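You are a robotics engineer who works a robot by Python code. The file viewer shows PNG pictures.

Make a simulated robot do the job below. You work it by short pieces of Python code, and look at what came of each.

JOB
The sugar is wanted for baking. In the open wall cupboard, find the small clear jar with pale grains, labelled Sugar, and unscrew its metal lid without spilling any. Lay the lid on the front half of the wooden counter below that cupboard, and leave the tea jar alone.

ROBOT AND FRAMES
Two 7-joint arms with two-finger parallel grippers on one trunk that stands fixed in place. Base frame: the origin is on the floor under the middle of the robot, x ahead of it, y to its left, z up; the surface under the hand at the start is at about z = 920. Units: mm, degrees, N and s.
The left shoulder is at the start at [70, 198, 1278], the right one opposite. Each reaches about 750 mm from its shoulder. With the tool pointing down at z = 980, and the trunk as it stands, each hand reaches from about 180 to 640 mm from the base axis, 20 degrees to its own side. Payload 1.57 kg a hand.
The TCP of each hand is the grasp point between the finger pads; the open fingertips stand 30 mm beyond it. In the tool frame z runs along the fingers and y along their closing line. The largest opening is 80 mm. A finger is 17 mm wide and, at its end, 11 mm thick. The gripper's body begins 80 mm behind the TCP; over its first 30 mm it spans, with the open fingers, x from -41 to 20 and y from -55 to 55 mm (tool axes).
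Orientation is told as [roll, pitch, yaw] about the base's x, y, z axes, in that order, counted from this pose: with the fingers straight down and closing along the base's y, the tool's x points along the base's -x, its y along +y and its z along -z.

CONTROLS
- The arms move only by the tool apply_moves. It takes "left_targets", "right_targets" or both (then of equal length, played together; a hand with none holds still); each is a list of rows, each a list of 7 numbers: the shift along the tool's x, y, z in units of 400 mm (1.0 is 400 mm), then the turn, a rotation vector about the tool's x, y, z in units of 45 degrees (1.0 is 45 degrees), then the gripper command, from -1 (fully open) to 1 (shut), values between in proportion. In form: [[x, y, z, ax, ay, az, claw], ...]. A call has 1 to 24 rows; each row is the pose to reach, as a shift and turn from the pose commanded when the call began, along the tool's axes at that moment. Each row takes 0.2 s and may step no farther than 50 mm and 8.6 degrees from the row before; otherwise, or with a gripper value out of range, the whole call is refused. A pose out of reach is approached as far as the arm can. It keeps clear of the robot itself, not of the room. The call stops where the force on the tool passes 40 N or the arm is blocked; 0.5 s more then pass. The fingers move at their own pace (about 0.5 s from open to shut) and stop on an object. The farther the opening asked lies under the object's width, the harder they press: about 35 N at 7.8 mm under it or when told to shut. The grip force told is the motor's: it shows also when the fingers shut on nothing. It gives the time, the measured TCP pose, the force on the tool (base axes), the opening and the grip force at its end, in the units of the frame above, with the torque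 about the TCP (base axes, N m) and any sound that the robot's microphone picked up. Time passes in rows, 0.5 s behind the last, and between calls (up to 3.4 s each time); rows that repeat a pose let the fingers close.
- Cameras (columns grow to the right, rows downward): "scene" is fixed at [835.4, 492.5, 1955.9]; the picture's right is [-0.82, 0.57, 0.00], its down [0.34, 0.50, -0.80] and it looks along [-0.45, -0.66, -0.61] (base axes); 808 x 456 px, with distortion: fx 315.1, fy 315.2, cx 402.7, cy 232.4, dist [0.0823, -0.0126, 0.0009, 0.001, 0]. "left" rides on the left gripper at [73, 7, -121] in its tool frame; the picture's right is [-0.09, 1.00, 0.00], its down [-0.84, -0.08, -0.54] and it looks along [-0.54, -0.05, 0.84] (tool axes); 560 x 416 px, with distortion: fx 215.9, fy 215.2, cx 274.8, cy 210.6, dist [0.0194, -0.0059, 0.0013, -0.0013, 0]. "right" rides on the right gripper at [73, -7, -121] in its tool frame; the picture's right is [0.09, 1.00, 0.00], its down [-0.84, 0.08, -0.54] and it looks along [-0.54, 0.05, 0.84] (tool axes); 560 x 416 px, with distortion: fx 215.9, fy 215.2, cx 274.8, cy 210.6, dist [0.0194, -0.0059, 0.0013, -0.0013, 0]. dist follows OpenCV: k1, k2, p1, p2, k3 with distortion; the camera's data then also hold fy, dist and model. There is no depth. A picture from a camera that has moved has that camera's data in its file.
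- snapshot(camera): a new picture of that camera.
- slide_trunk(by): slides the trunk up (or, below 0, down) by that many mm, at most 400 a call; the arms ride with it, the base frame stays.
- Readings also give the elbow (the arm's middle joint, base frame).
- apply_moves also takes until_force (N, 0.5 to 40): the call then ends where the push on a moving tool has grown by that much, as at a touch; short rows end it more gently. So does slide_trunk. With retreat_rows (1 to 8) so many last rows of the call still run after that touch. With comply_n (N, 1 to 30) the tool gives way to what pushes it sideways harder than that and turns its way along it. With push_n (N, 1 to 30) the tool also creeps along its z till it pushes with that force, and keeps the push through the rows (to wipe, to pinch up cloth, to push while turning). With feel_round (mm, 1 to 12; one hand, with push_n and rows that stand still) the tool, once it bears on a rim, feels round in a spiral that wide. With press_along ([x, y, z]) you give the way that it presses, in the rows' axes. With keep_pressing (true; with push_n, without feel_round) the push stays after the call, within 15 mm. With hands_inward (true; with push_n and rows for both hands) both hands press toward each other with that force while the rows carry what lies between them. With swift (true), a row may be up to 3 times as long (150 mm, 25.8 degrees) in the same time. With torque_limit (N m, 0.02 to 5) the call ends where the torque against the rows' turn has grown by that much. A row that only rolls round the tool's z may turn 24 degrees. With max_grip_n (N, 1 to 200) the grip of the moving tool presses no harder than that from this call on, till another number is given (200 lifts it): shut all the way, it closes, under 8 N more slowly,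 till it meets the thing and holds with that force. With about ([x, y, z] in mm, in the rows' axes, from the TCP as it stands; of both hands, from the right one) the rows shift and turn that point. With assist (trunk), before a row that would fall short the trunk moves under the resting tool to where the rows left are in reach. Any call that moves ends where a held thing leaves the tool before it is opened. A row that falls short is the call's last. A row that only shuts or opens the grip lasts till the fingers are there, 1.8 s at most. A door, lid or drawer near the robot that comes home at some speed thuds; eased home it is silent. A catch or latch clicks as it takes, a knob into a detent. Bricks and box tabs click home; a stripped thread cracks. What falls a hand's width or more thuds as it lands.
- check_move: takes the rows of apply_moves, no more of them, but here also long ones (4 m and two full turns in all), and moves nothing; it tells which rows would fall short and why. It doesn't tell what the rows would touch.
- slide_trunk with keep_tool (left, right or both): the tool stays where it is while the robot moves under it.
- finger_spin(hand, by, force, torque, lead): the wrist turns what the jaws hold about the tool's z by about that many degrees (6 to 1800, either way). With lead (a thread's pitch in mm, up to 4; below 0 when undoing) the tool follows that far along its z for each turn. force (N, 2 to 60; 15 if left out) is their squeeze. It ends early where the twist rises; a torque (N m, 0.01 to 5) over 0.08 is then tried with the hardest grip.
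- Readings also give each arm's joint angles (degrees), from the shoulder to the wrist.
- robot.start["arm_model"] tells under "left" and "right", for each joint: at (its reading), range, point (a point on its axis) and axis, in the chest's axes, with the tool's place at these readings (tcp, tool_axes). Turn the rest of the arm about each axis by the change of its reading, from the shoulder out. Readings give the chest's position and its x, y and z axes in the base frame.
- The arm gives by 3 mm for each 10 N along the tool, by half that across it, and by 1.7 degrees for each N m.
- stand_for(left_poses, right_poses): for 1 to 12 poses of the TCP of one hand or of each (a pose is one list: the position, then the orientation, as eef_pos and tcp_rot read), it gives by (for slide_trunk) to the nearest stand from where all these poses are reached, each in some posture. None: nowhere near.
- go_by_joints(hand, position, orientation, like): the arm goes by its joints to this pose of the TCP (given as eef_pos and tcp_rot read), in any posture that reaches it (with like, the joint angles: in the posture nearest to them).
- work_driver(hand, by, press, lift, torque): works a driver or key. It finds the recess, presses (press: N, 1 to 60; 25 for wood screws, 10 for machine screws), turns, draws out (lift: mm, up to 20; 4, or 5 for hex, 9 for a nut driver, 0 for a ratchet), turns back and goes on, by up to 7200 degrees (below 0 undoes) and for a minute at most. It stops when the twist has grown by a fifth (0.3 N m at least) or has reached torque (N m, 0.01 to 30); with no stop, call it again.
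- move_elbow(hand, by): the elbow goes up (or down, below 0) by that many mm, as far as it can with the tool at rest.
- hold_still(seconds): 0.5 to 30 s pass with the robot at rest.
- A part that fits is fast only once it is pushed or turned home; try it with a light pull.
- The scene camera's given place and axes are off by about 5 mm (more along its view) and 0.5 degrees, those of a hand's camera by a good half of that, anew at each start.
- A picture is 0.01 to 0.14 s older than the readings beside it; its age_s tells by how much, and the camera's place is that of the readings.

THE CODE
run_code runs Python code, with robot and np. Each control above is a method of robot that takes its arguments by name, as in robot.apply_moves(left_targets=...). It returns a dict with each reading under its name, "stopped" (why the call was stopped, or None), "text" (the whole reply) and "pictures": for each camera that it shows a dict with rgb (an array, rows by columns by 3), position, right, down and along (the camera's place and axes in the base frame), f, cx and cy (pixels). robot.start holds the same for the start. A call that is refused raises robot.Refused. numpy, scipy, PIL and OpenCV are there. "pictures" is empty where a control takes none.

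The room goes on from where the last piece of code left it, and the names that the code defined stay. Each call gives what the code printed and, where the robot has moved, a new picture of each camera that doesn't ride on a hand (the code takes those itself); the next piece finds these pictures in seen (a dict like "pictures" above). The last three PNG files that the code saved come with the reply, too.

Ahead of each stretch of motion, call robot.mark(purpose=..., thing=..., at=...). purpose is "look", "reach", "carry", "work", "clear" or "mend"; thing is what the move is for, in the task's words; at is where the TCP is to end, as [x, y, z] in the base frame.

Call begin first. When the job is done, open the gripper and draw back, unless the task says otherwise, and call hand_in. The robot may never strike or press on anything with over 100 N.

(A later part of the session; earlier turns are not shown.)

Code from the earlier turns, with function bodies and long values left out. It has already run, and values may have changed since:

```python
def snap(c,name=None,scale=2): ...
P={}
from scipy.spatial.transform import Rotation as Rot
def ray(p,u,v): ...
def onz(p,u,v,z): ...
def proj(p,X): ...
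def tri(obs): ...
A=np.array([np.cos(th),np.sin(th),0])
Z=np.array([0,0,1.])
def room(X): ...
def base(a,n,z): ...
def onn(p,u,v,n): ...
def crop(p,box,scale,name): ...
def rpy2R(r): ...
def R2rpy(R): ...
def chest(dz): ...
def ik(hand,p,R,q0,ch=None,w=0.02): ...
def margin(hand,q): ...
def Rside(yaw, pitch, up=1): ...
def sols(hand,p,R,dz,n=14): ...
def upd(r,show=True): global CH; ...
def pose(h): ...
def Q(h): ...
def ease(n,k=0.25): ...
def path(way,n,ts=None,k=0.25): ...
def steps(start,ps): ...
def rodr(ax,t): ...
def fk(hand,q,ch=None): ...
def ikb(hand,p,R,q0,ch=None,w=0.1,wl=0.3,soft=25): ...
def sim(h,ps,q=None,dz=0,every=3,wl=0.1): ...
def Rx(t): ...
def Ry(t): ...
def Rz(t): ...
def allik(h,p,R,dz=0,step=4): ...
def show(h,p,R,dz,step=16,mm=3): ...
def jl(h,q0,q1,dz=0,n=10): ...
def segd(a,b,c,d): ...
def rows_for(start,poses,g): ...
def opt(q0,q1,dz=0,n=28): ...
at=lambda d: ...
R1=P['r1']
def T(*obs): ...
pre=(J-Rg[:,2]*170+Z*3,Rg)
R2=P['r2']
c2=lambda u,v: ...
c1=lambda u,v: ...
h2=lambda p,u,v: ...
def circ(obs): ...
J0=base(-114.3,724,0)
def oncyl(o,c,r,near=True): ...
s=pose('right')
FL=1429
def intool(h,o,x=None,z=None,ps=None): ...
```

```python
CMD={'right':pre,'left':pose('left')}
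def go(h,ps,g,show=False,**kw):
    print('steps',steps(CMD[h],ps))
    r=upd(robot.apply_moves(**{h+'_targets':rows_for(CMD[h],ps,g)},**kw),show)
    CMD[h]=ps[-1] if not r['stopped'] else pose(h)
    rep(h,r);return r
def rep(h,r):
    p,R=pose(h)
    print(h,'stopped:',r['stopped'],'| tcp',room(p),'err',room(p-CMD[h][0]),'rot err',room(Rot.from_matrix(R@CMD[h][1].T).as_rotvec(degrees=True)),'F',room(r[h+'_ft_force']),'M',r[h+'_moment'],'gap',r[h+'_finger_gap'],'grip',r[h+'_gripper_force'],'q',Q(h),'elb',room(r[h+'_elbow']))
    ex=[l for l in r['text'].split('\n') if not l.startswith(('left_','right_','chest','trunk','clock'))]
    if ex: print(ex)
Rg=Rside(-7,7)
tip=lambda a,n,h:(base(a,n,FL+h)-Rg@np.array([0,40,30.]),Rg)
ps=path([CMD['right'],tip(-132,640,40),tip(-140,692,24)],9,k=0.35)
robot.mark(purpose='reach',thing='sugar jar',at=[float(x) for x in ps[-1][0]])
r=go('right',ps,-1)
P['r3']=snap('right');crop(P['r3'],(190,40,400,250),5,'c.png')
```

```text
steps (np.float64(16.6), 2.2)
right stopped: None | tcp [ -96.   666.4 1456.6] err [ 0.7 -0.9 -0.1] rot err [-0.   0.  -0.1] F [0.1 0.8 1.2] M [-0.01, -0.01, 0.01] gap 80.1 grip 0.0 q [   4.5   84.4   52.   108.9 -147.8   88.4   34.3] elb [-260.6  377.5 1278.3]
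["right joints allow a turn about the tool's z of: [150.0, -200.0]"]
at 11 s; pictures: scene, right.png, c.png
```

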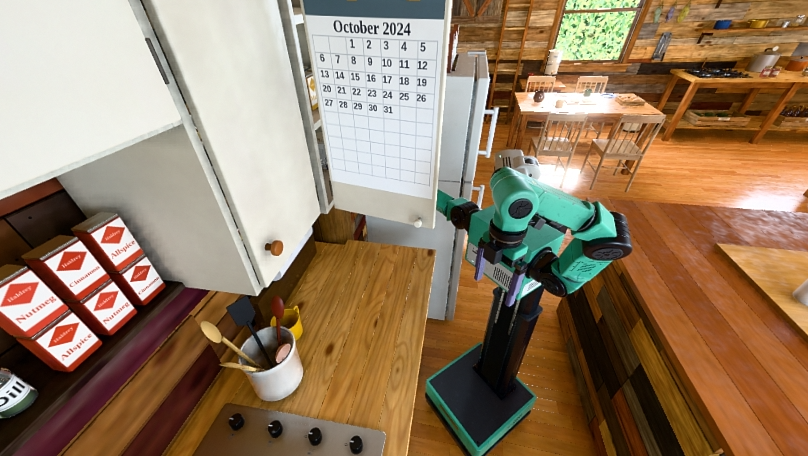

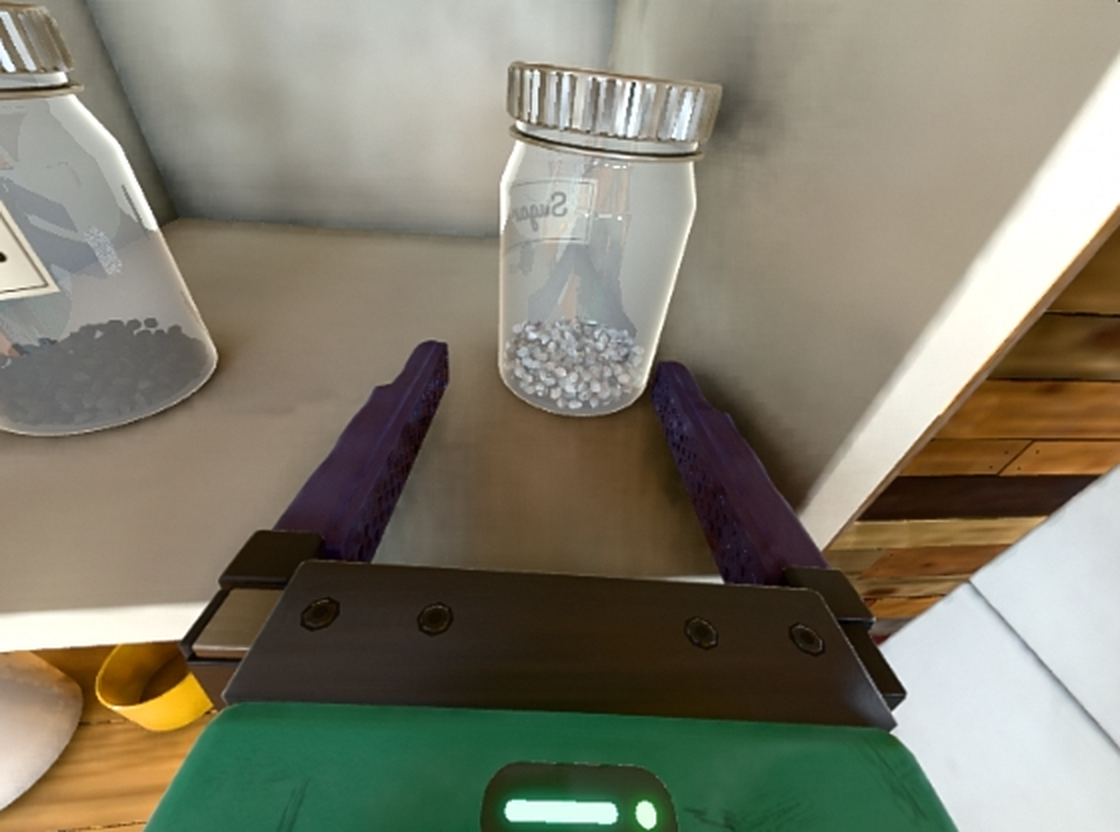

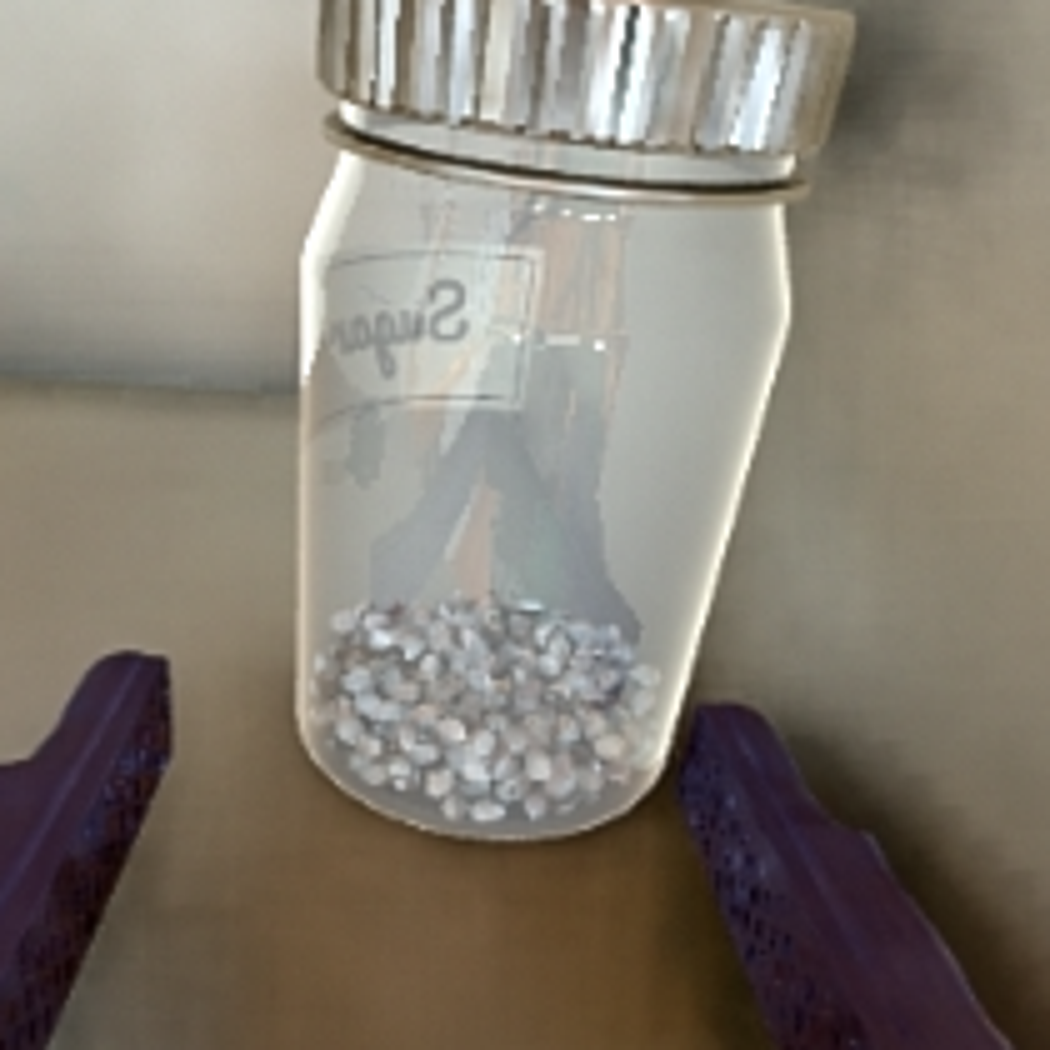

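```python
R3=P['r3'];c3=lambda u,v:(R3,190+u/5-.5,40+v/5-.5)
o3=[(c3(300,300),1),(c3(296,680),1),(c3(786,340),-1),(c3(682,700),-1)]
print('body',circ(o3+[(c2(428,600),1),(c2(414,870),1),(c2(773,600),-1),(c2(719,900),-1)]))
print('body',circ(o3+[(c2(428,600),1),(c2(414,870),1),(c2(773,600),-1),(c2(719,900),-1),(c1(722,300),1),(c1(680,560),1)]))
print('lid',circ([(c2(451,405),1),(c2(794,435),-1),(c1(773,135),1),(c3(317,40),1),(c3(843,80),-1)]))
def circD(obs,D):
    M=[];b=[]
    for (p,u,v),sg in obs:
        o,d=ray(p,u,v);n=np.array([-d[1],d[0]]);n/=np.linalg.norm(n);M.append(n);b.append(n@o[:2]-sg*D/2)
    x=np.linalg.lstsq(np.array(M),np.array(b),rcond=None)[0];return np.array([x[0],x[1],0])
print(room(circD(o3,71)))
print('bottom front',room(oncyl(c3(500,842),J0,33)),room(oncyl(c3(500,842),J0,35)))
def az(o,J,near=False):
    x=room(oncyl(o,J,35,near)-J);return np.degrees(np.arctan2(x[0],x[1])).round(),x[2].round()
print(az(c3(535,260),J0),az(c3(518,398),J0))
```

```text
body (array([-118.5,  741.8]), np.float64(76.1), array([ 0.1,  0.2,  0.3, -0. , -0.1, -0.2, -0.5,  0.3]))
body (array([-114. ,  722.7]), np.float64(69.9), array([ 0.9,  1. , -0.6, -0.8, -0.7, -0.7,  0.3,  1. , -0.9,  0.4]))
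lid (array([-114.4,  724.2]), np.float64(66.1), array([-0.3,  0.4, -0.1,  0.4, -0.4]))
[-115.7  729.4    0. ]
bottom front [-112.8  691.  1433.1] [-112.3  689.1 1434.7]
(np.float64(-10.0), np.float64(1505.0)) (np.float64(-10.0), np.float64(1483.0))
at 11 s; pictures: none, as the robot has not moved
```

```python
ps=[tip(-140.5,698,23),tip(-140.5,704,23)]+[tip(-140.5+20*t,704+18*t,23) for t in (0.2,0.4,0.6,0.8,1)]
print([room(ps[-1][0]+Rg@np.array(c)) for c in ([-41,-55,-80],[-41,55,-80],[-41,0,-80])])
ps=[tip(-140.5,698,24),tip(-140.5,704,25)]+[tip(-140.5+20*t,704+18*t,25+5*t) for t in (0.2,0.4,0.6,0.8,1)]
robot.mark(purpose='work',thing='sugar jar (ease it off the cupboard wall)',at=[float(x) for x in ps[-1][0]])
r=go('right',ps,-1,until_force=12)
P['r4']=snap('right');crop(P['r4'],(190,40,400,250),5,'c.png')
```

```text
[array([ -12.3,  620.3, 1424.7]), array([-121.5,  606.8, 1424.7]), array([ -66.9,  613.5, 1424.7])]
steps (np.float64(6.1), 0.0)
right stopped: None | tcp [ -75.9  698.3 1462.4] err [ 1.2  1.  -0.3] rot err [-0.   0.  -0.3] F [-0.8  0.1  0. ] M [-0.03, -0.01, -0.02] gap 80.1 grip 0.0 q [   0.9   94.2   46.7   99.8 -144.5   81.5   41.9] elb [-252.8  375.  1318.8]
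["right joints allow a turn about the tool's z of: [130.0, -240.0]"]
at 13 s; pictures: scene, right.png, c.png
```

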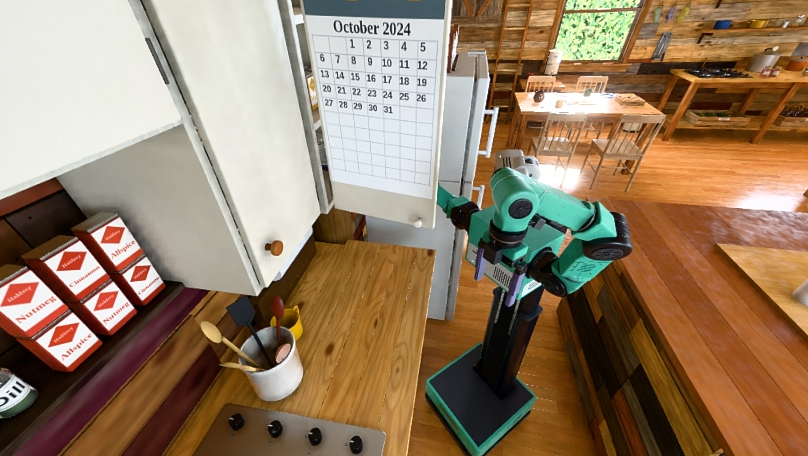

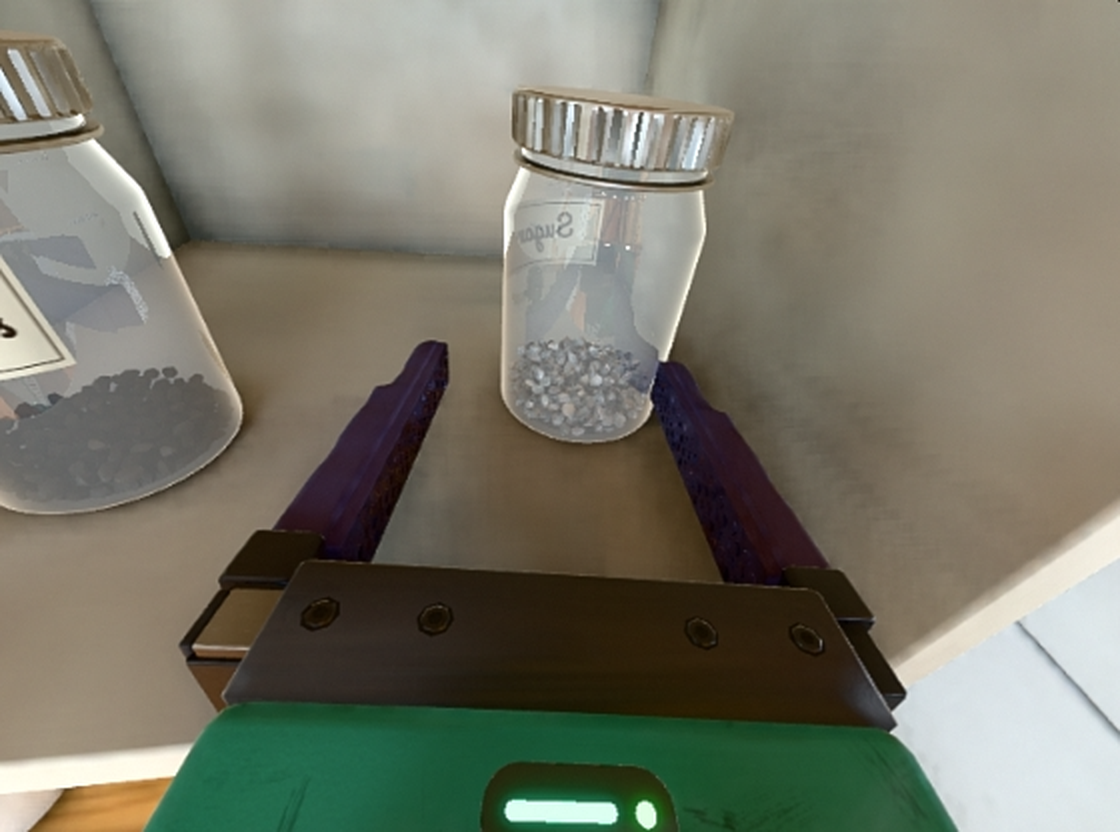

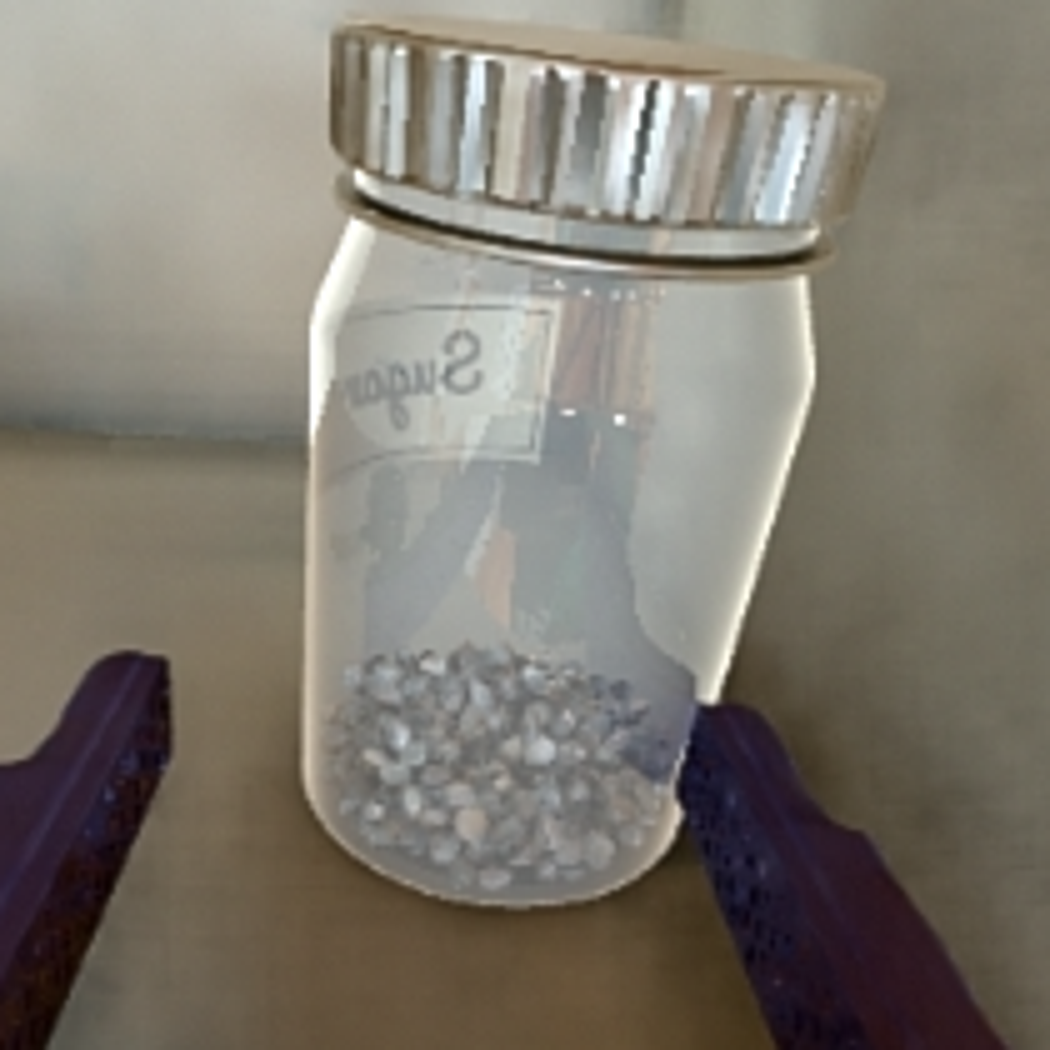

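```python
R4=P['r4'];c4=lambda u,v:(R4,190+u/5-.5,40+v/5-.5)
o4=[(c4(309,360),1),(c4(301,760),1),(c4(810,400),-1),(c4(722,690),-1)]
for D in (70,71,72,73): 
    J1=circD(o4,D);tp=pose('right')[0]+pose('right')[1]@np.array([5,40,30.])
    print(D,room(J1),room(circD(o3,D)),'tip dist',np.linalg.norm((tp-J1)[:2]),room(tp),az(c4(552,312),J1))
```

```text
70 [-97.  746.2   0. ] [-115.2  727.     0. ] tip dist 31.969157577929685 [-119.5  723.4 1463.7] (np.float64(-11.0), np.float64(1504.0))
71 [-97.6 748.4   0. ] [-115.7  729.4    0. ] tip dist 33.23463190070119 [-119.5  723.4 1463.7] (np.float64(-11.0), np.float64(1503.0))
72 [-98.2 750.7   0. ] [-116.3  731.8    0. ] tip dist 34.61260693317345 [-119.5  723.4 1463.7] (np.float64(-11.0), np.float64(1503.0))
73 [-98.8 753.    0. ] [-116.8  734.3    0. ] tip dist 36.090198664571815 [-119.5  723.4 1463.7] (np.float64(-11.0), np.float64(1502.0))
at 13 s; pictures: none, as the robot has not moved
```

```python
Rg=Rside(-5,5);J1=base(-98,750,1487)
ps=path([CMD['right'],(base(-93.5,699,1476),Rg),(base(-95.5,716,1484),Rg),(J1-Rg[:,2]*5+A*-0.5,Rg)],11,k=0.3)
for p,R in ps: print(room(p),[round(np.linalg.norm((p+R@np.array([0,y,min(30,(J1-p)@R[:,2])])-J1)[:2])-36,1) for y in (40,-40)],room(p+R@np.array([0,51,30]))[0].round(1))
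robot.mark(purpose='reach',thing='sugar jar',at=[float(x) for x in ps[-1][0]])
r=go('right',ps+[ps[-1]]*3,[-1]*len(ps)+[-1,0,1])
P['r5']=snap('right')
```

```text
[ -80.1  697.3 1464.6] [np.float64(1.6), np.float64(21.1)] -134.3
[ -84.9  697.5 1467.8] [np.float64(4.5), np.float64(16.9)] -138.9
[ -90.4  698.1 1472.1] [np.float64(7.8), np.float64(12.1)] -144.1
[ -93.7  699.3 1476.6] [np.float64(9.3), np.float64(9.1)] -147.1
[ -94.7  705.6 1480.7] [np.float64(7.1), np.float64(6.0)] -148.1
[ -95.4  714.8 1483.7] [np.float64(4.8), np.float64(3.9)] -148.8
[ -96.2  722.7 1485.3] [np.float64(4.6), np.float64(3.4)] -149.6
[ -96.9  730.8 1486.5] [np.float64(4.6), np.float64(3.4)] -150.3
[ -97.5  737.5 1487.2] [np.float64(4.6), np.float64(3.4)] -150.9
[ -97.9  742.3 1487.4] [np.float64(4.5), np.float64(3.5)] -151.3
[ -98.1  745.  1487.4] [np.float64(4.5), np.float64(3.5)] -151.5
steps (np.float64(9.7), 1.0)
right stopped: None | tcp [ -97.4  745.5 1487.6] err [0.7 0.4 0.2] rot err [ 0.1 -0.4  0. ] F [ 0.5 -0.6  1.4] M [0.0, 0.02, 0.01] gap 70.7 grip 34.6 q [  -0.9   99.2   45.5   84.4 -139.6   67.5   36.3] elb [-251.5  375.1 1335.2]
["right joints allow a turn about the tool's z of: [130.0, -230.0]"]
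at 16 s; pictures: scene, right.png
```

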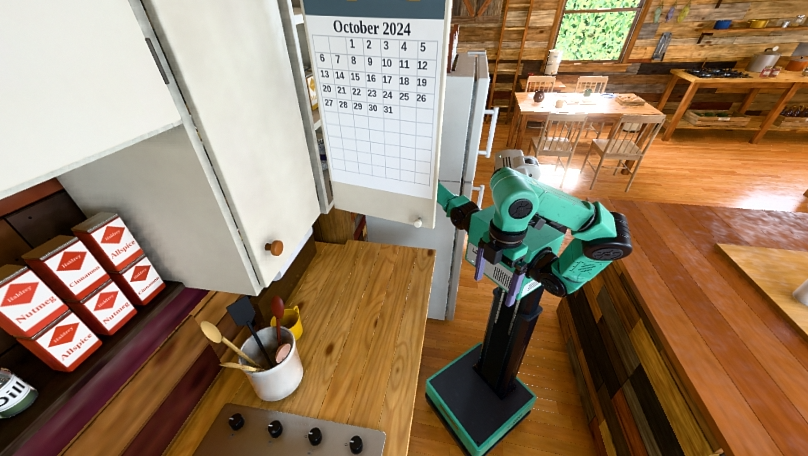

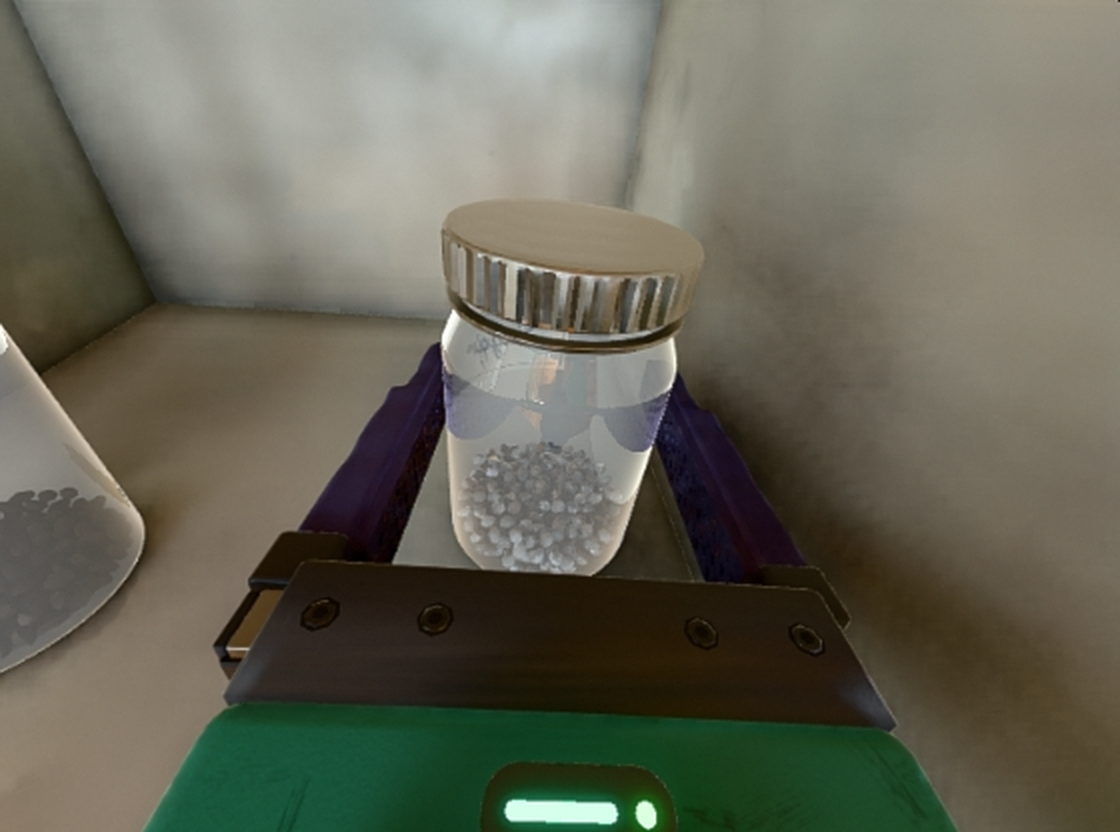

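```python
R5=P['r5'];G0=pose('right');GC=CMD['right']
o5=[(h2(R5,446,430),1),(h2(R5,452,510),1),(h2(R5,650,455),-1),(h2(R5,628,525),-1)]
for D in (71,72,73): print(D,room(circD(o5,D)))
ol=[(h2(R5,443,260),1),(h2(R5,700,288),-1)]
for D in (66,67,68,69): print('lid',D,room(circD(ol,D)))
J2=circD(o5,72);print('lid top',room(oncyl(h2(R5,570,273),J2,33)),room(oncyl(h2(R5,570,201),J2,33,False)),'bottom',room(oncyl(h2(R5,565,332),J2,33.5)))
JT=G0[1].T@(J2+Z*1542-G0[0]);AX=G0[1].T@Z;print('lid top in tool',JT,AX*100)
def rpose(a,n,ztop,yaw):
    R=Rside(yaw,5);return base(a,n,ztop)-R@JT,R
def Rdown(yaw): return rpy2R([0,0,yaw])
def sim(h,ps,q=None,dz=0,every=3,wl=0.1):
    q=Q(h) if q is None else q
    for i,(p,R) in enumerate(ps):
        q,e=ikb(h,p,R,q,chest(dz),wl=wl)
        _,_,pts,ax=fk(h,q,chest(dz))
        if every and (i%every==every-1 or i==len(ps)-1): print(i,'tcp',room(p).round(),'q',q.round(),'m',round(margin(h,q)),'e',round(e),'elb',room(pts[3]).round(),'wr',room(pts[5]).round(),'fe',room(pts[5]+ax[5]*57*(1 if h=='left' else -1)).round())
    return q
HOLD=(60,375,1085)
wayR=[CMD['right'],rpose(-96,742,1552,-5),rpose(-80,650,1556,-3),rpose(-62,562,1552,12),rpose(-25,535,1460,45),rpose(30,470,1250,85),rpose(*HOLD,110)]
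psR=path(wayR,24,k=0.15);print(steps(CMD['right'],psR));sim('right',psR,every=2)
print(robot.check_move(right_targets=rows_for(CMD['right'],psR,1))['text'])
wayL=[CMD['left'],(base(330,170,1270),Rdown(-80)),(base(190,260,1170),Rdown(-170)),(base(HOLD[0],HOLD[1],HOLD[2]+60),Rdown(-245))]
psL=path(wayL,24,k=0.15);print(steps(CMD['left'],psL));sim('left',psL,every=2)
print(robot.check_move(left_targets=rows_for(CMD['left'],psL,-1))['text'])
```

```text
71 [-98.6 748.8   0. ]
72 [-98.9 750.5   0. ]
73 [-99.2 752.1   0. ]
lid 66 [-98.3 745.3   0. ]
lid 67 [-98.6 747.    0. ]
lid 68 [-98.9 748.7   0. ]
lid 69 [-99.2 750.5   0. ]
lid top [ -93.6  717.9 1541.5] [-101.2  783.4 1542.2] bottom [ -94.1  717.3 1528.7]
lid top in tool [54.6  1.4  0.2] [99.6  0.7 -8.9]
(np.float64(43.4), 6.6)
1 tcp [ -90.  722. 1499.] q [   1.   99.   47.   88. -139.   72.   37.] m 25 e 0 elb [-252.  373. 1340.] wr [ -73.  513. 1518.] fe [-119.  513. 1552.]
3 tcp [ -80.  653. 1502.] q [   7.   93.   50.  104. -140.   86.   35.] m 24 e 0 elb [-260.  373. 1316.] wr [ -68.  444. 1520.] fe [-115.  444. 1553.]
5 tcp [ -66.  569. 1499.] q [  14.   84.   59.  117. -130.   96.   28.] m 19 e 0 elb [-261.  376. 1281.] wr [ -96.  362. 1517.] fe [-146.  371. 1544.]
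7 tcp [ -52.  546. 1484.] q [  15.   75.   63.  120. -120.   93.   19.] m 22 e 0 elb [-253.  379. 1244.] wr [-129.  352. 1502.] fe [-178.  373. 1521.]
9 tcp [ -39.  538. 1443.] q [  14.   61.   66.  123. -111.   90.    7.] m 21 e 0 elb [-231.  376. 1184.] wr [-158.  366. 1461.] fe [-204.  399. 1468.]
11 tcp [ -24.  527. 1394.] q [  12.   46.   67.  125. -102.   89.   -7.] m 19 e 0 elb [-201.  358. 1128.] wr [-179.  387. 1412.] fe [-218.  429. 1405.]
13 tcp [  -6.  510. 1329.] q [  8.  29.  67. 125. -93.  90. -24.] m 19 e 0 elb [-167.  318. 1077.] wr [-189.  409. 1347.] fe [-216.  454. 1324.]
15 tcp [  12.  488. 1253.] q [  1.  15.  64. 123. -86.  93. -44.] m 21 e 0 elb [-145.  264. 1044.] wr [-189.  432. 1272.] fe [-204.  471. 1233.]
17 tcp [  28.  462. 1182.] q [ -7.   9.  58. 116. -80.  96. -61.] m 19 e 0 elb [-147.  220. 1035.] wr [-181.  452. 1200.] fe [-187.  479. 1150.]
19 tcp [  41.  429. 1115.] q [-16.   6.  50. 110. -77.  98. -77.] m 17 e 0 elb [-161.  185. 1037.] wr [-167.  455. 1133.] fe [-170.  468. 1078.]
21 tcp [  51.  394. 1058.] q [-23.   7.  41. 104. -75.  99. -91.] m 16 e 0 elb [-181.  167. 1045.] wr [-151.  451. 1076.] fe [-156.  451. 1020.]
23 tcp [  55.  375. 1031.] q [-27.  10.  36. 100. -73.  97. -98.] m 18 e 0 elb [-198.  165. 1052.] wr [-142.  447. 1049.] fe [-149.  442.  993.]
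every row is in reach
(np.float64(29.3), 11.6)
1 tcp [ 404.  139. 1416.] q [ 164.   31. -123.   81.  147. -113.   33.] m 2 e 0 elb [ 323. -111. 1491.] wr [ 404.  139. 1626.] fe [ 347.  141. 1626.]
3 tcp [ 386.  145. 1367.] q [ 159.   40. -115.   96.  142. -108.   23.] m 7 e 0 elb [ 351. -128. 1468.] wr [ 386.  145. 1577.] fe [ 329.  137. 1577.]
5 tcp [ 362.  155. 1317.] q [ 153.   45. -110.  109.  139. -102.    9.] m 13 e 0 elb [ 371. -130. 1449.] wr [ 362.  155. 1527.] fe [ 307.  138. 1527.]
7 tcp [ 335.  168. 1276.] q [ 147.   45. -106.  118.  136.  -95.   -7.] m 20 e 0 elb [ 381. -121. 1439.] wr [ 335.  168. 1486.] fe [ 283.  144. 1486.]
9 tcp [ 304.  184. 1242.] q [ 142.   42. -104.  123.  134.  -90.  -23.] m 21 e 0 elb [ 387. -100. 1435.] wr [ 304.  184. 1452.] fe [ 255.  154. 1452.]
11 tcp [ 269.  205. 1212.] q [ 136.   36. -100.  125.  130.  -84.  -39.] m 19 e 0 elb [ 388.  -66. 1433.] wr [ 269.  205. 1422.] fe [ 224.  169. 1422.]
13 tcp [ 231.  231. 1187.] q [130.  27. -98. 124. 126. -81. -55.] m 20 e 0 elb [ 382.  -23. 1427.] wr [ 231.  231. 1397.] fe [ 191.  189. 1397.]
15 tcp [ 192.  259. 1171.] q [125.  17. -95. 119. 122. -80. -72.] m 25 e 0 elb [ 368.   22. 1417.] wr [ 192.  259. 1381.] fe [ 157.  213. 1381.]
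17 tcp [ 153.  289. 1159.] q [120.   7. -93. 111. 118. -81. -91.] m 30 e 0 elb [ 345.   65. 1402.] wr [ 153.  289. 1369.] fe [ 122.  241. 1369.]
19 tcp [ 113.  324. 1150.] q [ 115.   -5.  -91.  100.  114.  -83. -112.] m 18 e 0 elb [ 312.  104. 1383.] wr [ 113.  324. 1360.] fe [  83.  276. 1360.]
21 tcp [  78.  358. 1146.] q [ 111.  -17.  -89.   86.  111.  -86. -134.] m 6 e 0 elb [ 272.  133. 1363.] wr [  78.  358. 1356.] fe [  47.  310. 1356.]
23 tcp [  60.  375. 1145.] q [ 109.  -23.  -88.   77.  109.  -89. -145.] m 0 e 0 elb [ 248.  144. 1352.] wr [  60.  375. 1355.] fe [  28.  328. 1355.]
left hand would fall short: row 24 (row 24: the arm would meet the robot's body; short by 4.0 mm and 2.0 degrees; no clear posture reaches the last pose from here; it does with the tool turned by [-5.0, -14.0, 0.0] degrees about the base axes; with assist the robot looks for a place from which the rows are in reach)
at 16 s; pictures: scene
```

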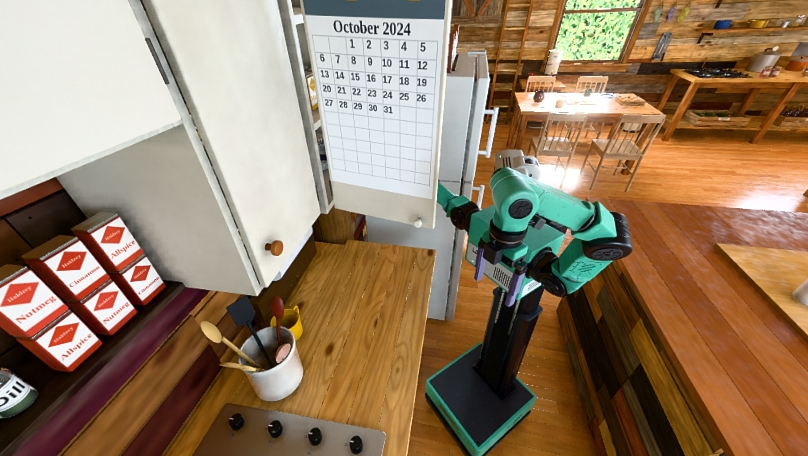

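```python
HOLD=(330,350,1095)
wayR1=[CMD['right'],rpose(-96,742,1552,-5),rpose(-82,650,1556,-3),rpose(-62,562,1552,12),rpose(-25,535,1460,45),rpose(35,485,1290,75)]
psR1=path(wayR1,20,k=0.2);print(steps(CMD['right'],psR1));q=sim('right',psR1,every=2)
wayR2=[wayR1[-1],rpose(170,410,1150,90),rpose(*HOLD,100)]
psR2=path(wayR2,18,k=0.25);psR2+=[psR2[-1]]*6;print(steps(wayR1[-1],psR2));sim('right',psR2[:18],q=q,every=3)
wayL=[CMD['left'],(base(400,185,1310),Rdown(-80)),(base(375,255,1210),Rdown(-160)),(base(HOLD[0],HOLD[1],HOLD[2]+55),Rdown(-235))]
psL=path(wayL,24,k=0.15);print(steps(CMD['left'],psL));q=sim('left',psL,every=2)
print(robot.check_move(right_targets=rows_for(CMD['right'],psR1[3::4]+psR2[1::2],1),left_targets=rows_for(CMD['left'],[CMD['left']]*5+psL[1::2],-1))['text'])
pl=path([psL[-1],(base(200,385,1060),psL[-1][1]),(base(100,400,936),psL[-1][1])],6);sim('left',pl,q=q,every=1)
print(robot.check_move(left_targets=rows_for(CMD['left'],psL[1::2]+pl,-1))['text'])
```

```text
(np.float64(41.2), 5.9)
1 tcp [ -91.  726. 1499.] q [   0.  100.   46.   87. -139.   71.   37.] m 25 e 0 elb [-252.  373. 1341.] wr [ -74.  518. 1517.] fe [-120.  517. 1551.]
3 tcp [ -84.  671. 1501.] q [   6.   94.   49.  100. -140.   82.   35.] m 24 e 0 elb [-259.  373. 1319.] wr [ -71.  462. 1520.] fe [-118.  462. 1552.]
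5 tcp [ -72.  594. 1500.] q [  12.   86.   56.  114. -134.   93.   29.] m 22 e 0 elb [-261.  375. 1289.] wr [ -87.  386. 1519.] fe [-136.  392. 1547.]
7 tcp [ -58.  552. 1494.] q [  15.   80.   61.  119. -124.   95.   24.] m 20 e 0 elb [-258.  378. 1265.] wr [-114.  350. 1513.] fe [-164.  367. 1535.]
9 tcp [ -46.  542. 1468.] q [  15.   69.   64.  122. -116.   92.   14.] m 22 e 0 elb [-245.  380. 1218.] wr [-143.  357. 1486.] fe [-192.  383. 1500.]
11 tcp [ -34.  535. 1427.] q [  14.   55.   67.  124. -108.   89.    2.] m 20 e 0 elb [-221.  371. 1163.] wr [-167.  374. 1445.] fe [-211.  410. 1447.]
13 tcp [ -19.  523. 1381.] q [  11.   42.   67.  125. -100.   89.  -10.] m 19 e 0 elb [-195.  351. 1116.] wr [-181.  391. 1399.] fe [-217.  434. 1389.]
15 tcp [   1.  507. 1322.] q [  7.  27.  66. 127. -94.  89. -25.] m 17 e 0 elb [-164.  311. 1071.] wr [-183.  408. 1340.] fe [-209.  452. 1316.]
17 tcp [  20.  491. 1266.] q [  2.  15.  64. 126. -90.  91. -39.] m 18 e 0 elb [-141.  268. 1045.] wr [-177.  421. 1284.] fe [-195.  462. 1248.]
19 tcp [  31.  482. 1236.] q [ -1.  10.  62. 125. -88.  91. -47.] m 19 e 0 elb [-135.  244. 1037.] wr [-172.  428. 1254.] fe [-185.  465. 1213.]
(np.float64(27.8), 1.9)
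2 tcp [  51.  469. 1204.] q [ -5.   4.  58. 126. -89.  90. -54.] m 18 e 0 elb [-123.  213. 1030.] wr [-154.  424. 1222.] fe [-165.  456. 1176.]
5 tcp [  98.  442. 1148.] q [-12.  -5.  47. 124. -91.  85. -67.] m 18 e 0 elb [-116.  165. 1030.] wr [-110.  417. 1166.] fe [-117.  438. 1114.]
8 tcp [ 154.  414. 1102.] q [-18.  -5.  32. 120. -93.  76. -77.] m 18 e 0 elb [-126.  146. 1033.] wr [ -55.  410. 1120.] fe [ -60.  423. 1065.]
11 tcp [ 219.  386. 1070.] q [-17.  -3.  18. 113. -95.  67. -82.] m 20 e 0 elb [-123.  152. 1032.] wr [  10.  400. 1088.] fe [   5.  408. 1032.]
14 tcp [ 288.  362. 1047.] q [-11.  -2.   6. 102. -98.  60. -85.] m 21 e 0 elb [-101.  172. 1028.] wr [  81.  390. 1066.] fe [  76.  396. 1009.]
17 tcp [ 325.  349. 1041.] q [ -6.  -1.  -0.  96. -97.  55. -86.] m 22 e 0 elb [ -87.  189. 1027.] wr [ 119.  386. 1059.] fe [ 115.  391. 1002.]
(np.float64(19.8), 11.1)
1 tcp [ 411.  141. 1424.] q [ 163.   29. -124.   76.  147. -114.   31.] m 1 e 0 elb [ 319. -102. 1495.] wr [ 411.  142. 1634.] fe [ 354.  146. 1634.]
3 tcp [ 409.  152. 1390.] q [ 159.   35. -118.   85.  142. -111.   18.] m 4 e 0 elb [ 342. -109. 1478.] wr [ 409.  152. 1600.] fe [ 352.  150. 1600.]
5 tcp [ 406.  165. 1354.] q [ 154.   38. -115.   93.  139. -106.   -0.] m 9 e 0 elb [ 359. -109. 1464.] wr [ 405.  165. 1564.] fe [ 349.  159. 1564.]
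7 tcp [ 401.  180. 1320.] q [ 149.   39. -113.   98.  136. -102.  -19.] m 13 e 0 elb [ 371. -104. 1453.] wr [ 401.  180. 1530.] fe [ 345.  171. 1530.]
9 tcp [ 397.  196. 1289.] q [ 145.   39. -113.  102.  133.  -97.  -39.] m 18 e 0 elb [ 379.  -94. 1445.] wr [ 397.  196. 1499.] fe [ 341.  185. 1499.]
11 tcp [ 390.  215. 1259.] q [ 140.   38. -112.  104.  130.  -93.  -58.] m 22 e 0 elb [ 386.  -80. 1437.] wr [ 390.  215. 1469.] fe [ 335.  200. 1469.]
13 tcp [ 383.  235. 1232.] q [ 135.   36. -110.  104.  126.  -90.  -78.] m 25 e 0 elb [ 393.  -61. 1425.] wr [ 383.  235. 1442.] fe [ 329.  218. 1442.]
15 tcp [ 374.  257. 1208.] q [ 129.   32. -108.  103.  122.  -88.  -97.] m 27 e 0 elb [ 397.  -39. 1413.] wr [ 374.  257. 1418.] fe [ 321.  237. 1418.]
17 tcp [ 363.  282. 1188.] q [ 123.   28. -105.  100.  119.  -87. -117.] m 28 e 0 elb [ 397.  -13. 1401.] wr [ 363.  282. 1398.] fe [ 311.  260. 1398.]
19 tcp [ 350.  310. 1169.] q [ 118.   22. -103.   95.  116.  -86. -138.] m 29 e 0 elb [ 391.   16. 1387.] wr [ 350.  310. 1379.] fe [ 298.  287. 1379.]
21 tcp [ 337.  337. 1156.] q [ 113.   16. -101.   89.  112.  -87. -156.] m 16 e 0 elb [ 383.   43. 1371.] wr [ 337.  336. 1366.] fe [ 285.  312. 1366.]
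23 tcp [ 330.  350. 1150.] q [ 109.   14.  -97.   85.  109.  -89. -164.] m 8 e 0 elb [ 379.   57. 1357.] wr [ 330.  350. 1360.] fe [ 279.  325. 1360.]
every row is in reach
0 tcp [ 303.  358. 1136.] q [ 107.   10.  -97.   86.  107.  -88. -161.] m 11 e 0 elb [ 372.   69. 1350.] wr [ 303.  358. 1346.] fe [ 254.  330. 1346.]
1 tcp [ 249.  374. 1101.] q [ 104.    3.  -98.   86.  105.  -84. -154.] m 18 e 0 elb [ 351.   95. 1335.] wr [ 249.  374. 1311.] fe [ 204.  340. 1311.]
2 tcp [ 201.  385. 1061.] q [ 100.   -5. -101.   83.  101.  -80. -148.] m 18 e 0 elb [ 326.  119. 1315.] wr [ 201.  385. 1271.] fe [ 158.  347. 1271.]
3 tcp [ 157.  393. 1015.] q [  94.  -13. -104.   78.   97.  -77. -145.] m 10 e 0 elb [ 297.  138. 1288.] wr [ 157.  393. 1225.] fe [ 117.  352. 1225.]
4 tcp [117. 399. 962.] q [  85.  -22. -108.   70.   91.  -74. -143.] m 1 e 0 elb [ 261.  150. 1252.] wr [ 117.  398. 1172.] fe [  78.  356. 1172.]
5 tcp [100. 400. 936.] q [  70.  -23.  -99.   65.   73.  -81. -144.] m 0 e 3 elb [ 246.  142. 1198.] wr [ 102.  397. 1146.] fe [  62.  356. 1146.]
left hand would fall short: row 18 (row 18: the arm would meet the robot's body; short by 17.0 mm and 0.0 degrees; the last pose is in reach with the trunk moved by -50.0 mm; with assist the robot looks for a place from which the rows are in reach)
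at 16 s; pictures: scene
```

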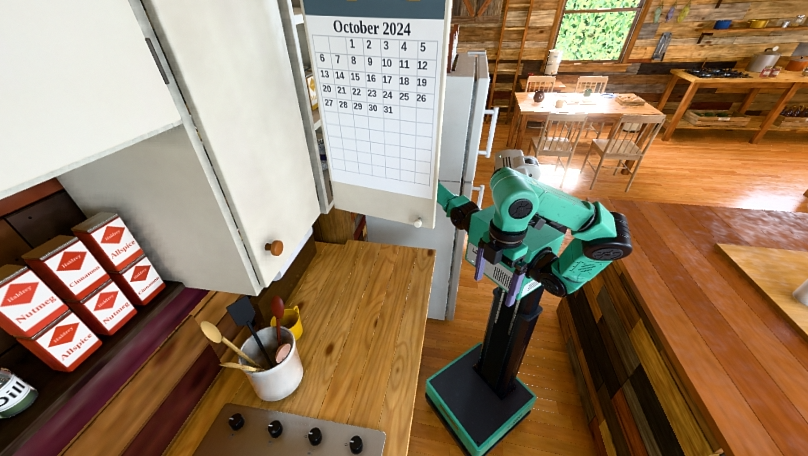

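```python
def go2(pl,gl,pr,gr,**kw):
    print('steps',steps(CMD['left'],pl),steps(CMD['right'],pr))
    r=upd(robot.apply_moves(left_targets=rows_for(CMD['left'],pl,gl),right_targets=rows_for(CMD['right'],pr,gr),**kw),False)
    for h,ps in (('left',pl),('right',pr)):
        CMD[h]=ps[-1] if not r['stopped'] else pose(h);rep(h,r)
    return r
lift=[(CMD['right'][0]+base(0.5,-1,5),Rg),rpose(-96,744,1552,-5)]
psR1=lift+path([lift[-1]]+wayR1[2:],21,k=0.2)
psL1=[CMD['left']]*9+path(wayL[:2],14,k=0.25)
robot.mark(purpose='carry',thing='sugar jar',at=[float(x) for x in rpose(*HOLD,100)[0]])
r=go2(psL1,-1,psR1,1)
P['r6']=snap('right')
```

```text
steps (np.float64(12.4), 7.1) (np.float64(38.6), 5.5)
left stopped: stopped in row 8 (right hand): the held thing left the tool; the commanded pose is now the measured one | tcp [ 411.6  138.1 1441.1] err [0. 0. 0.] rot err [0. 0. 0.] F [ 0.2 -0.4  0. ] M [-0.02, -0.01, 0.01] gap 80.1 grip 0.0 q [ 167.9   22.3 -133.9   69.9  153.1 -115.3   33.2] elb [ 290.2  -93.8 1506.1]
["left joints allow a turn about the tool's z of: [200.0, -140.0]", "right joints allow a turn about the tool's z of: [140.0, -200.0]", 'stopped in row 8 (right hand): the held thing left the tool; the commanded pose is now the measured one']
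right stopped: stopped in row 8 (right hand): the held thing left the tool; the commanded pose is now the measured one | tcp [ -74.4  612.8 1500.3] err [0. 0. 0.] rot err [0. 0. 0.] F [-0.9  0.3  0. ] M [0.02, 0.01, 0.01] gap 0.0 grip 27.0 q [  13.8   87.8   52.   111.3 -136.4   91.2   29.9] elb [-261.   371.2 1295.5]
["left joints allow a turn about the tool's z of: [200.0, -140.0]", "right joints allow a turn about the tool's z of: [140.0, -200.0]", 'stopped in row 8 (right hand): the held thing left the tool; the commanded pose is now the measured one']
at 19 s; pictures: scene, right.png
```

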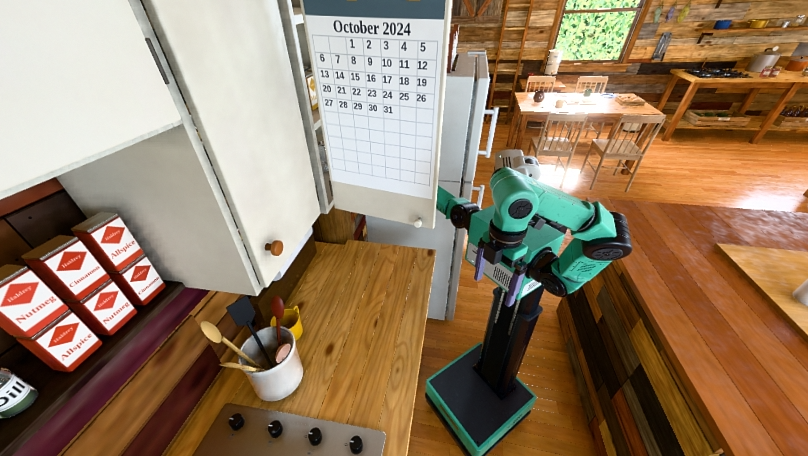

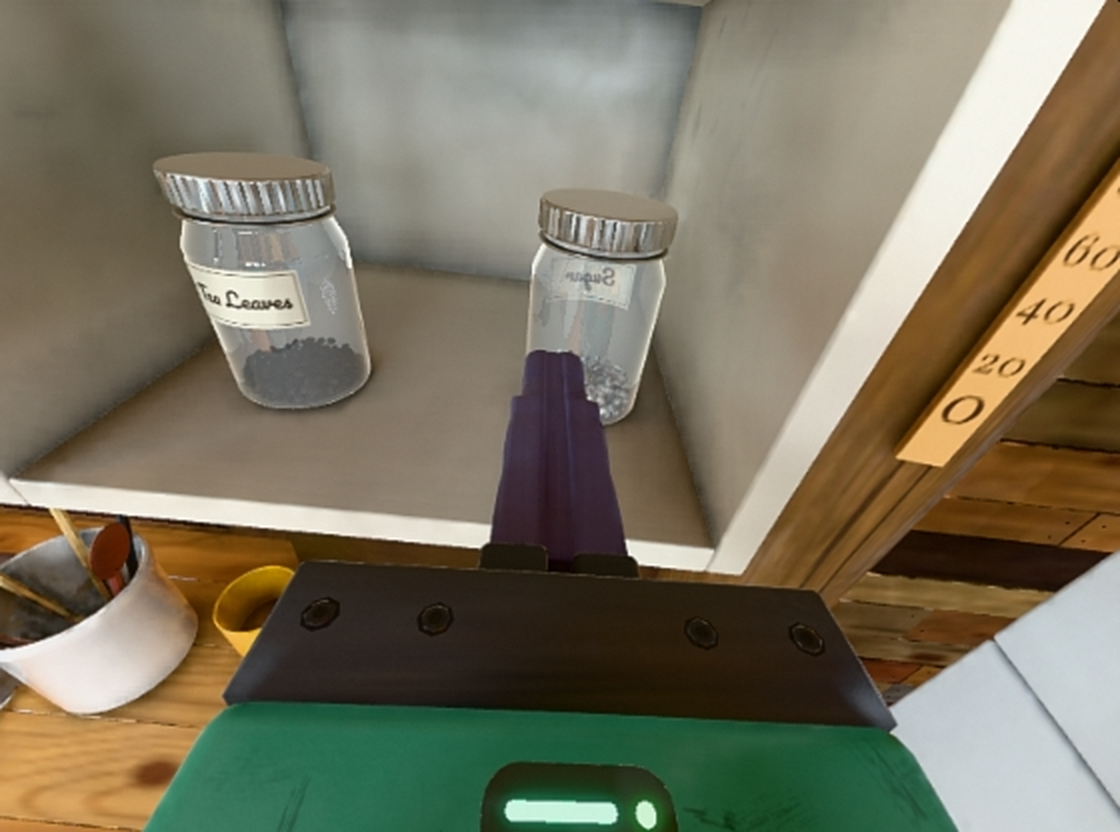

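```python
print(r['text'])
R6=P['r6'];crop(R6,(220,80,380,230),7,'c.png')
o6=[(h2(R6,530,275),1),(h2(R6,526,345),1),(h2(R6,664,292),-1),(h2(R6,638,395),-1)]
for D in (71,72,73): print(D,room(circD(o6,D)))
J3=circD(o6,72);print(az(h2(R6,631,270),J3))
print('tea',room(circD([(h2(R6,183,255),1),(h2(R6,238,385),1),(h2(R6,354,270),-1),(h2(R6,371,365),-1)],72)),room(circD([(h2(R2,178,295),1),(h2(R2,331,295),-1)],72)))
crop(R5,(180,90,380,300),5,'d.png')
```

```text
clock: 18.6
left_eef_pos: [387.3, 196.1, 1441.1]
left_tcp_rot: [0.1, 0.0, 0.0]
left_ft_force: [-0.1, 0.4, 0.0]
left_moment: [-0.02, -0.01, 0.01]
left_finger_gap: 80.1
left_gripper_force: 0.0
left_joint angles: [167.9, 22.3, -133.9, 69.9, 153.1, -115.3, 33.2]
left_elbow: [137.0, 272.5, 1506.1]
right_eef_pos: [384.1, -483.3, 1500.3]
right_tcp_rot: [2.3, 85.0, 139.9]
right_ft_force: [-0.4, -0.8, 0.0]
right_moment: [0.02, 0.01, 0.01]
right_finger_gap: 0.0
right_gripper_force: 27.0
right_joint angles: [13.8, 87.8, 52.0, 111.3, -136.4, 91.2, 29.9]
right_elbow: [81.0, -446.5, 1295.5]
left joints allow a turn about the tool's z of: [200.0, -140.0]
right joints allow a turn about the tool's z of: [140.0, -200.0]
trunk travel left (down, up): [-852.0, 88.0]
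chest position: [2.2, -1.1, 1278.4]
chest axes: [[1.0, 0.0, -0.0018], [0.0, 1.0, 0.001], [0.0018, -0.001, 1.0]]
stopped in row 8 (right hand): the held thing left the tool; the commanded pose is now the measured one
71 [-92.9 726.    0. ]
72 [-93.2 729.2   0. ]
73 [-93.5 732.5   0. ]
(np.float64(-37.0), np.float64(1504.0))
tea [ 74.2 721.3   0. ] [ 71.4 716.4   0. ]
at 19 s; pictures: c.png, d.png
```

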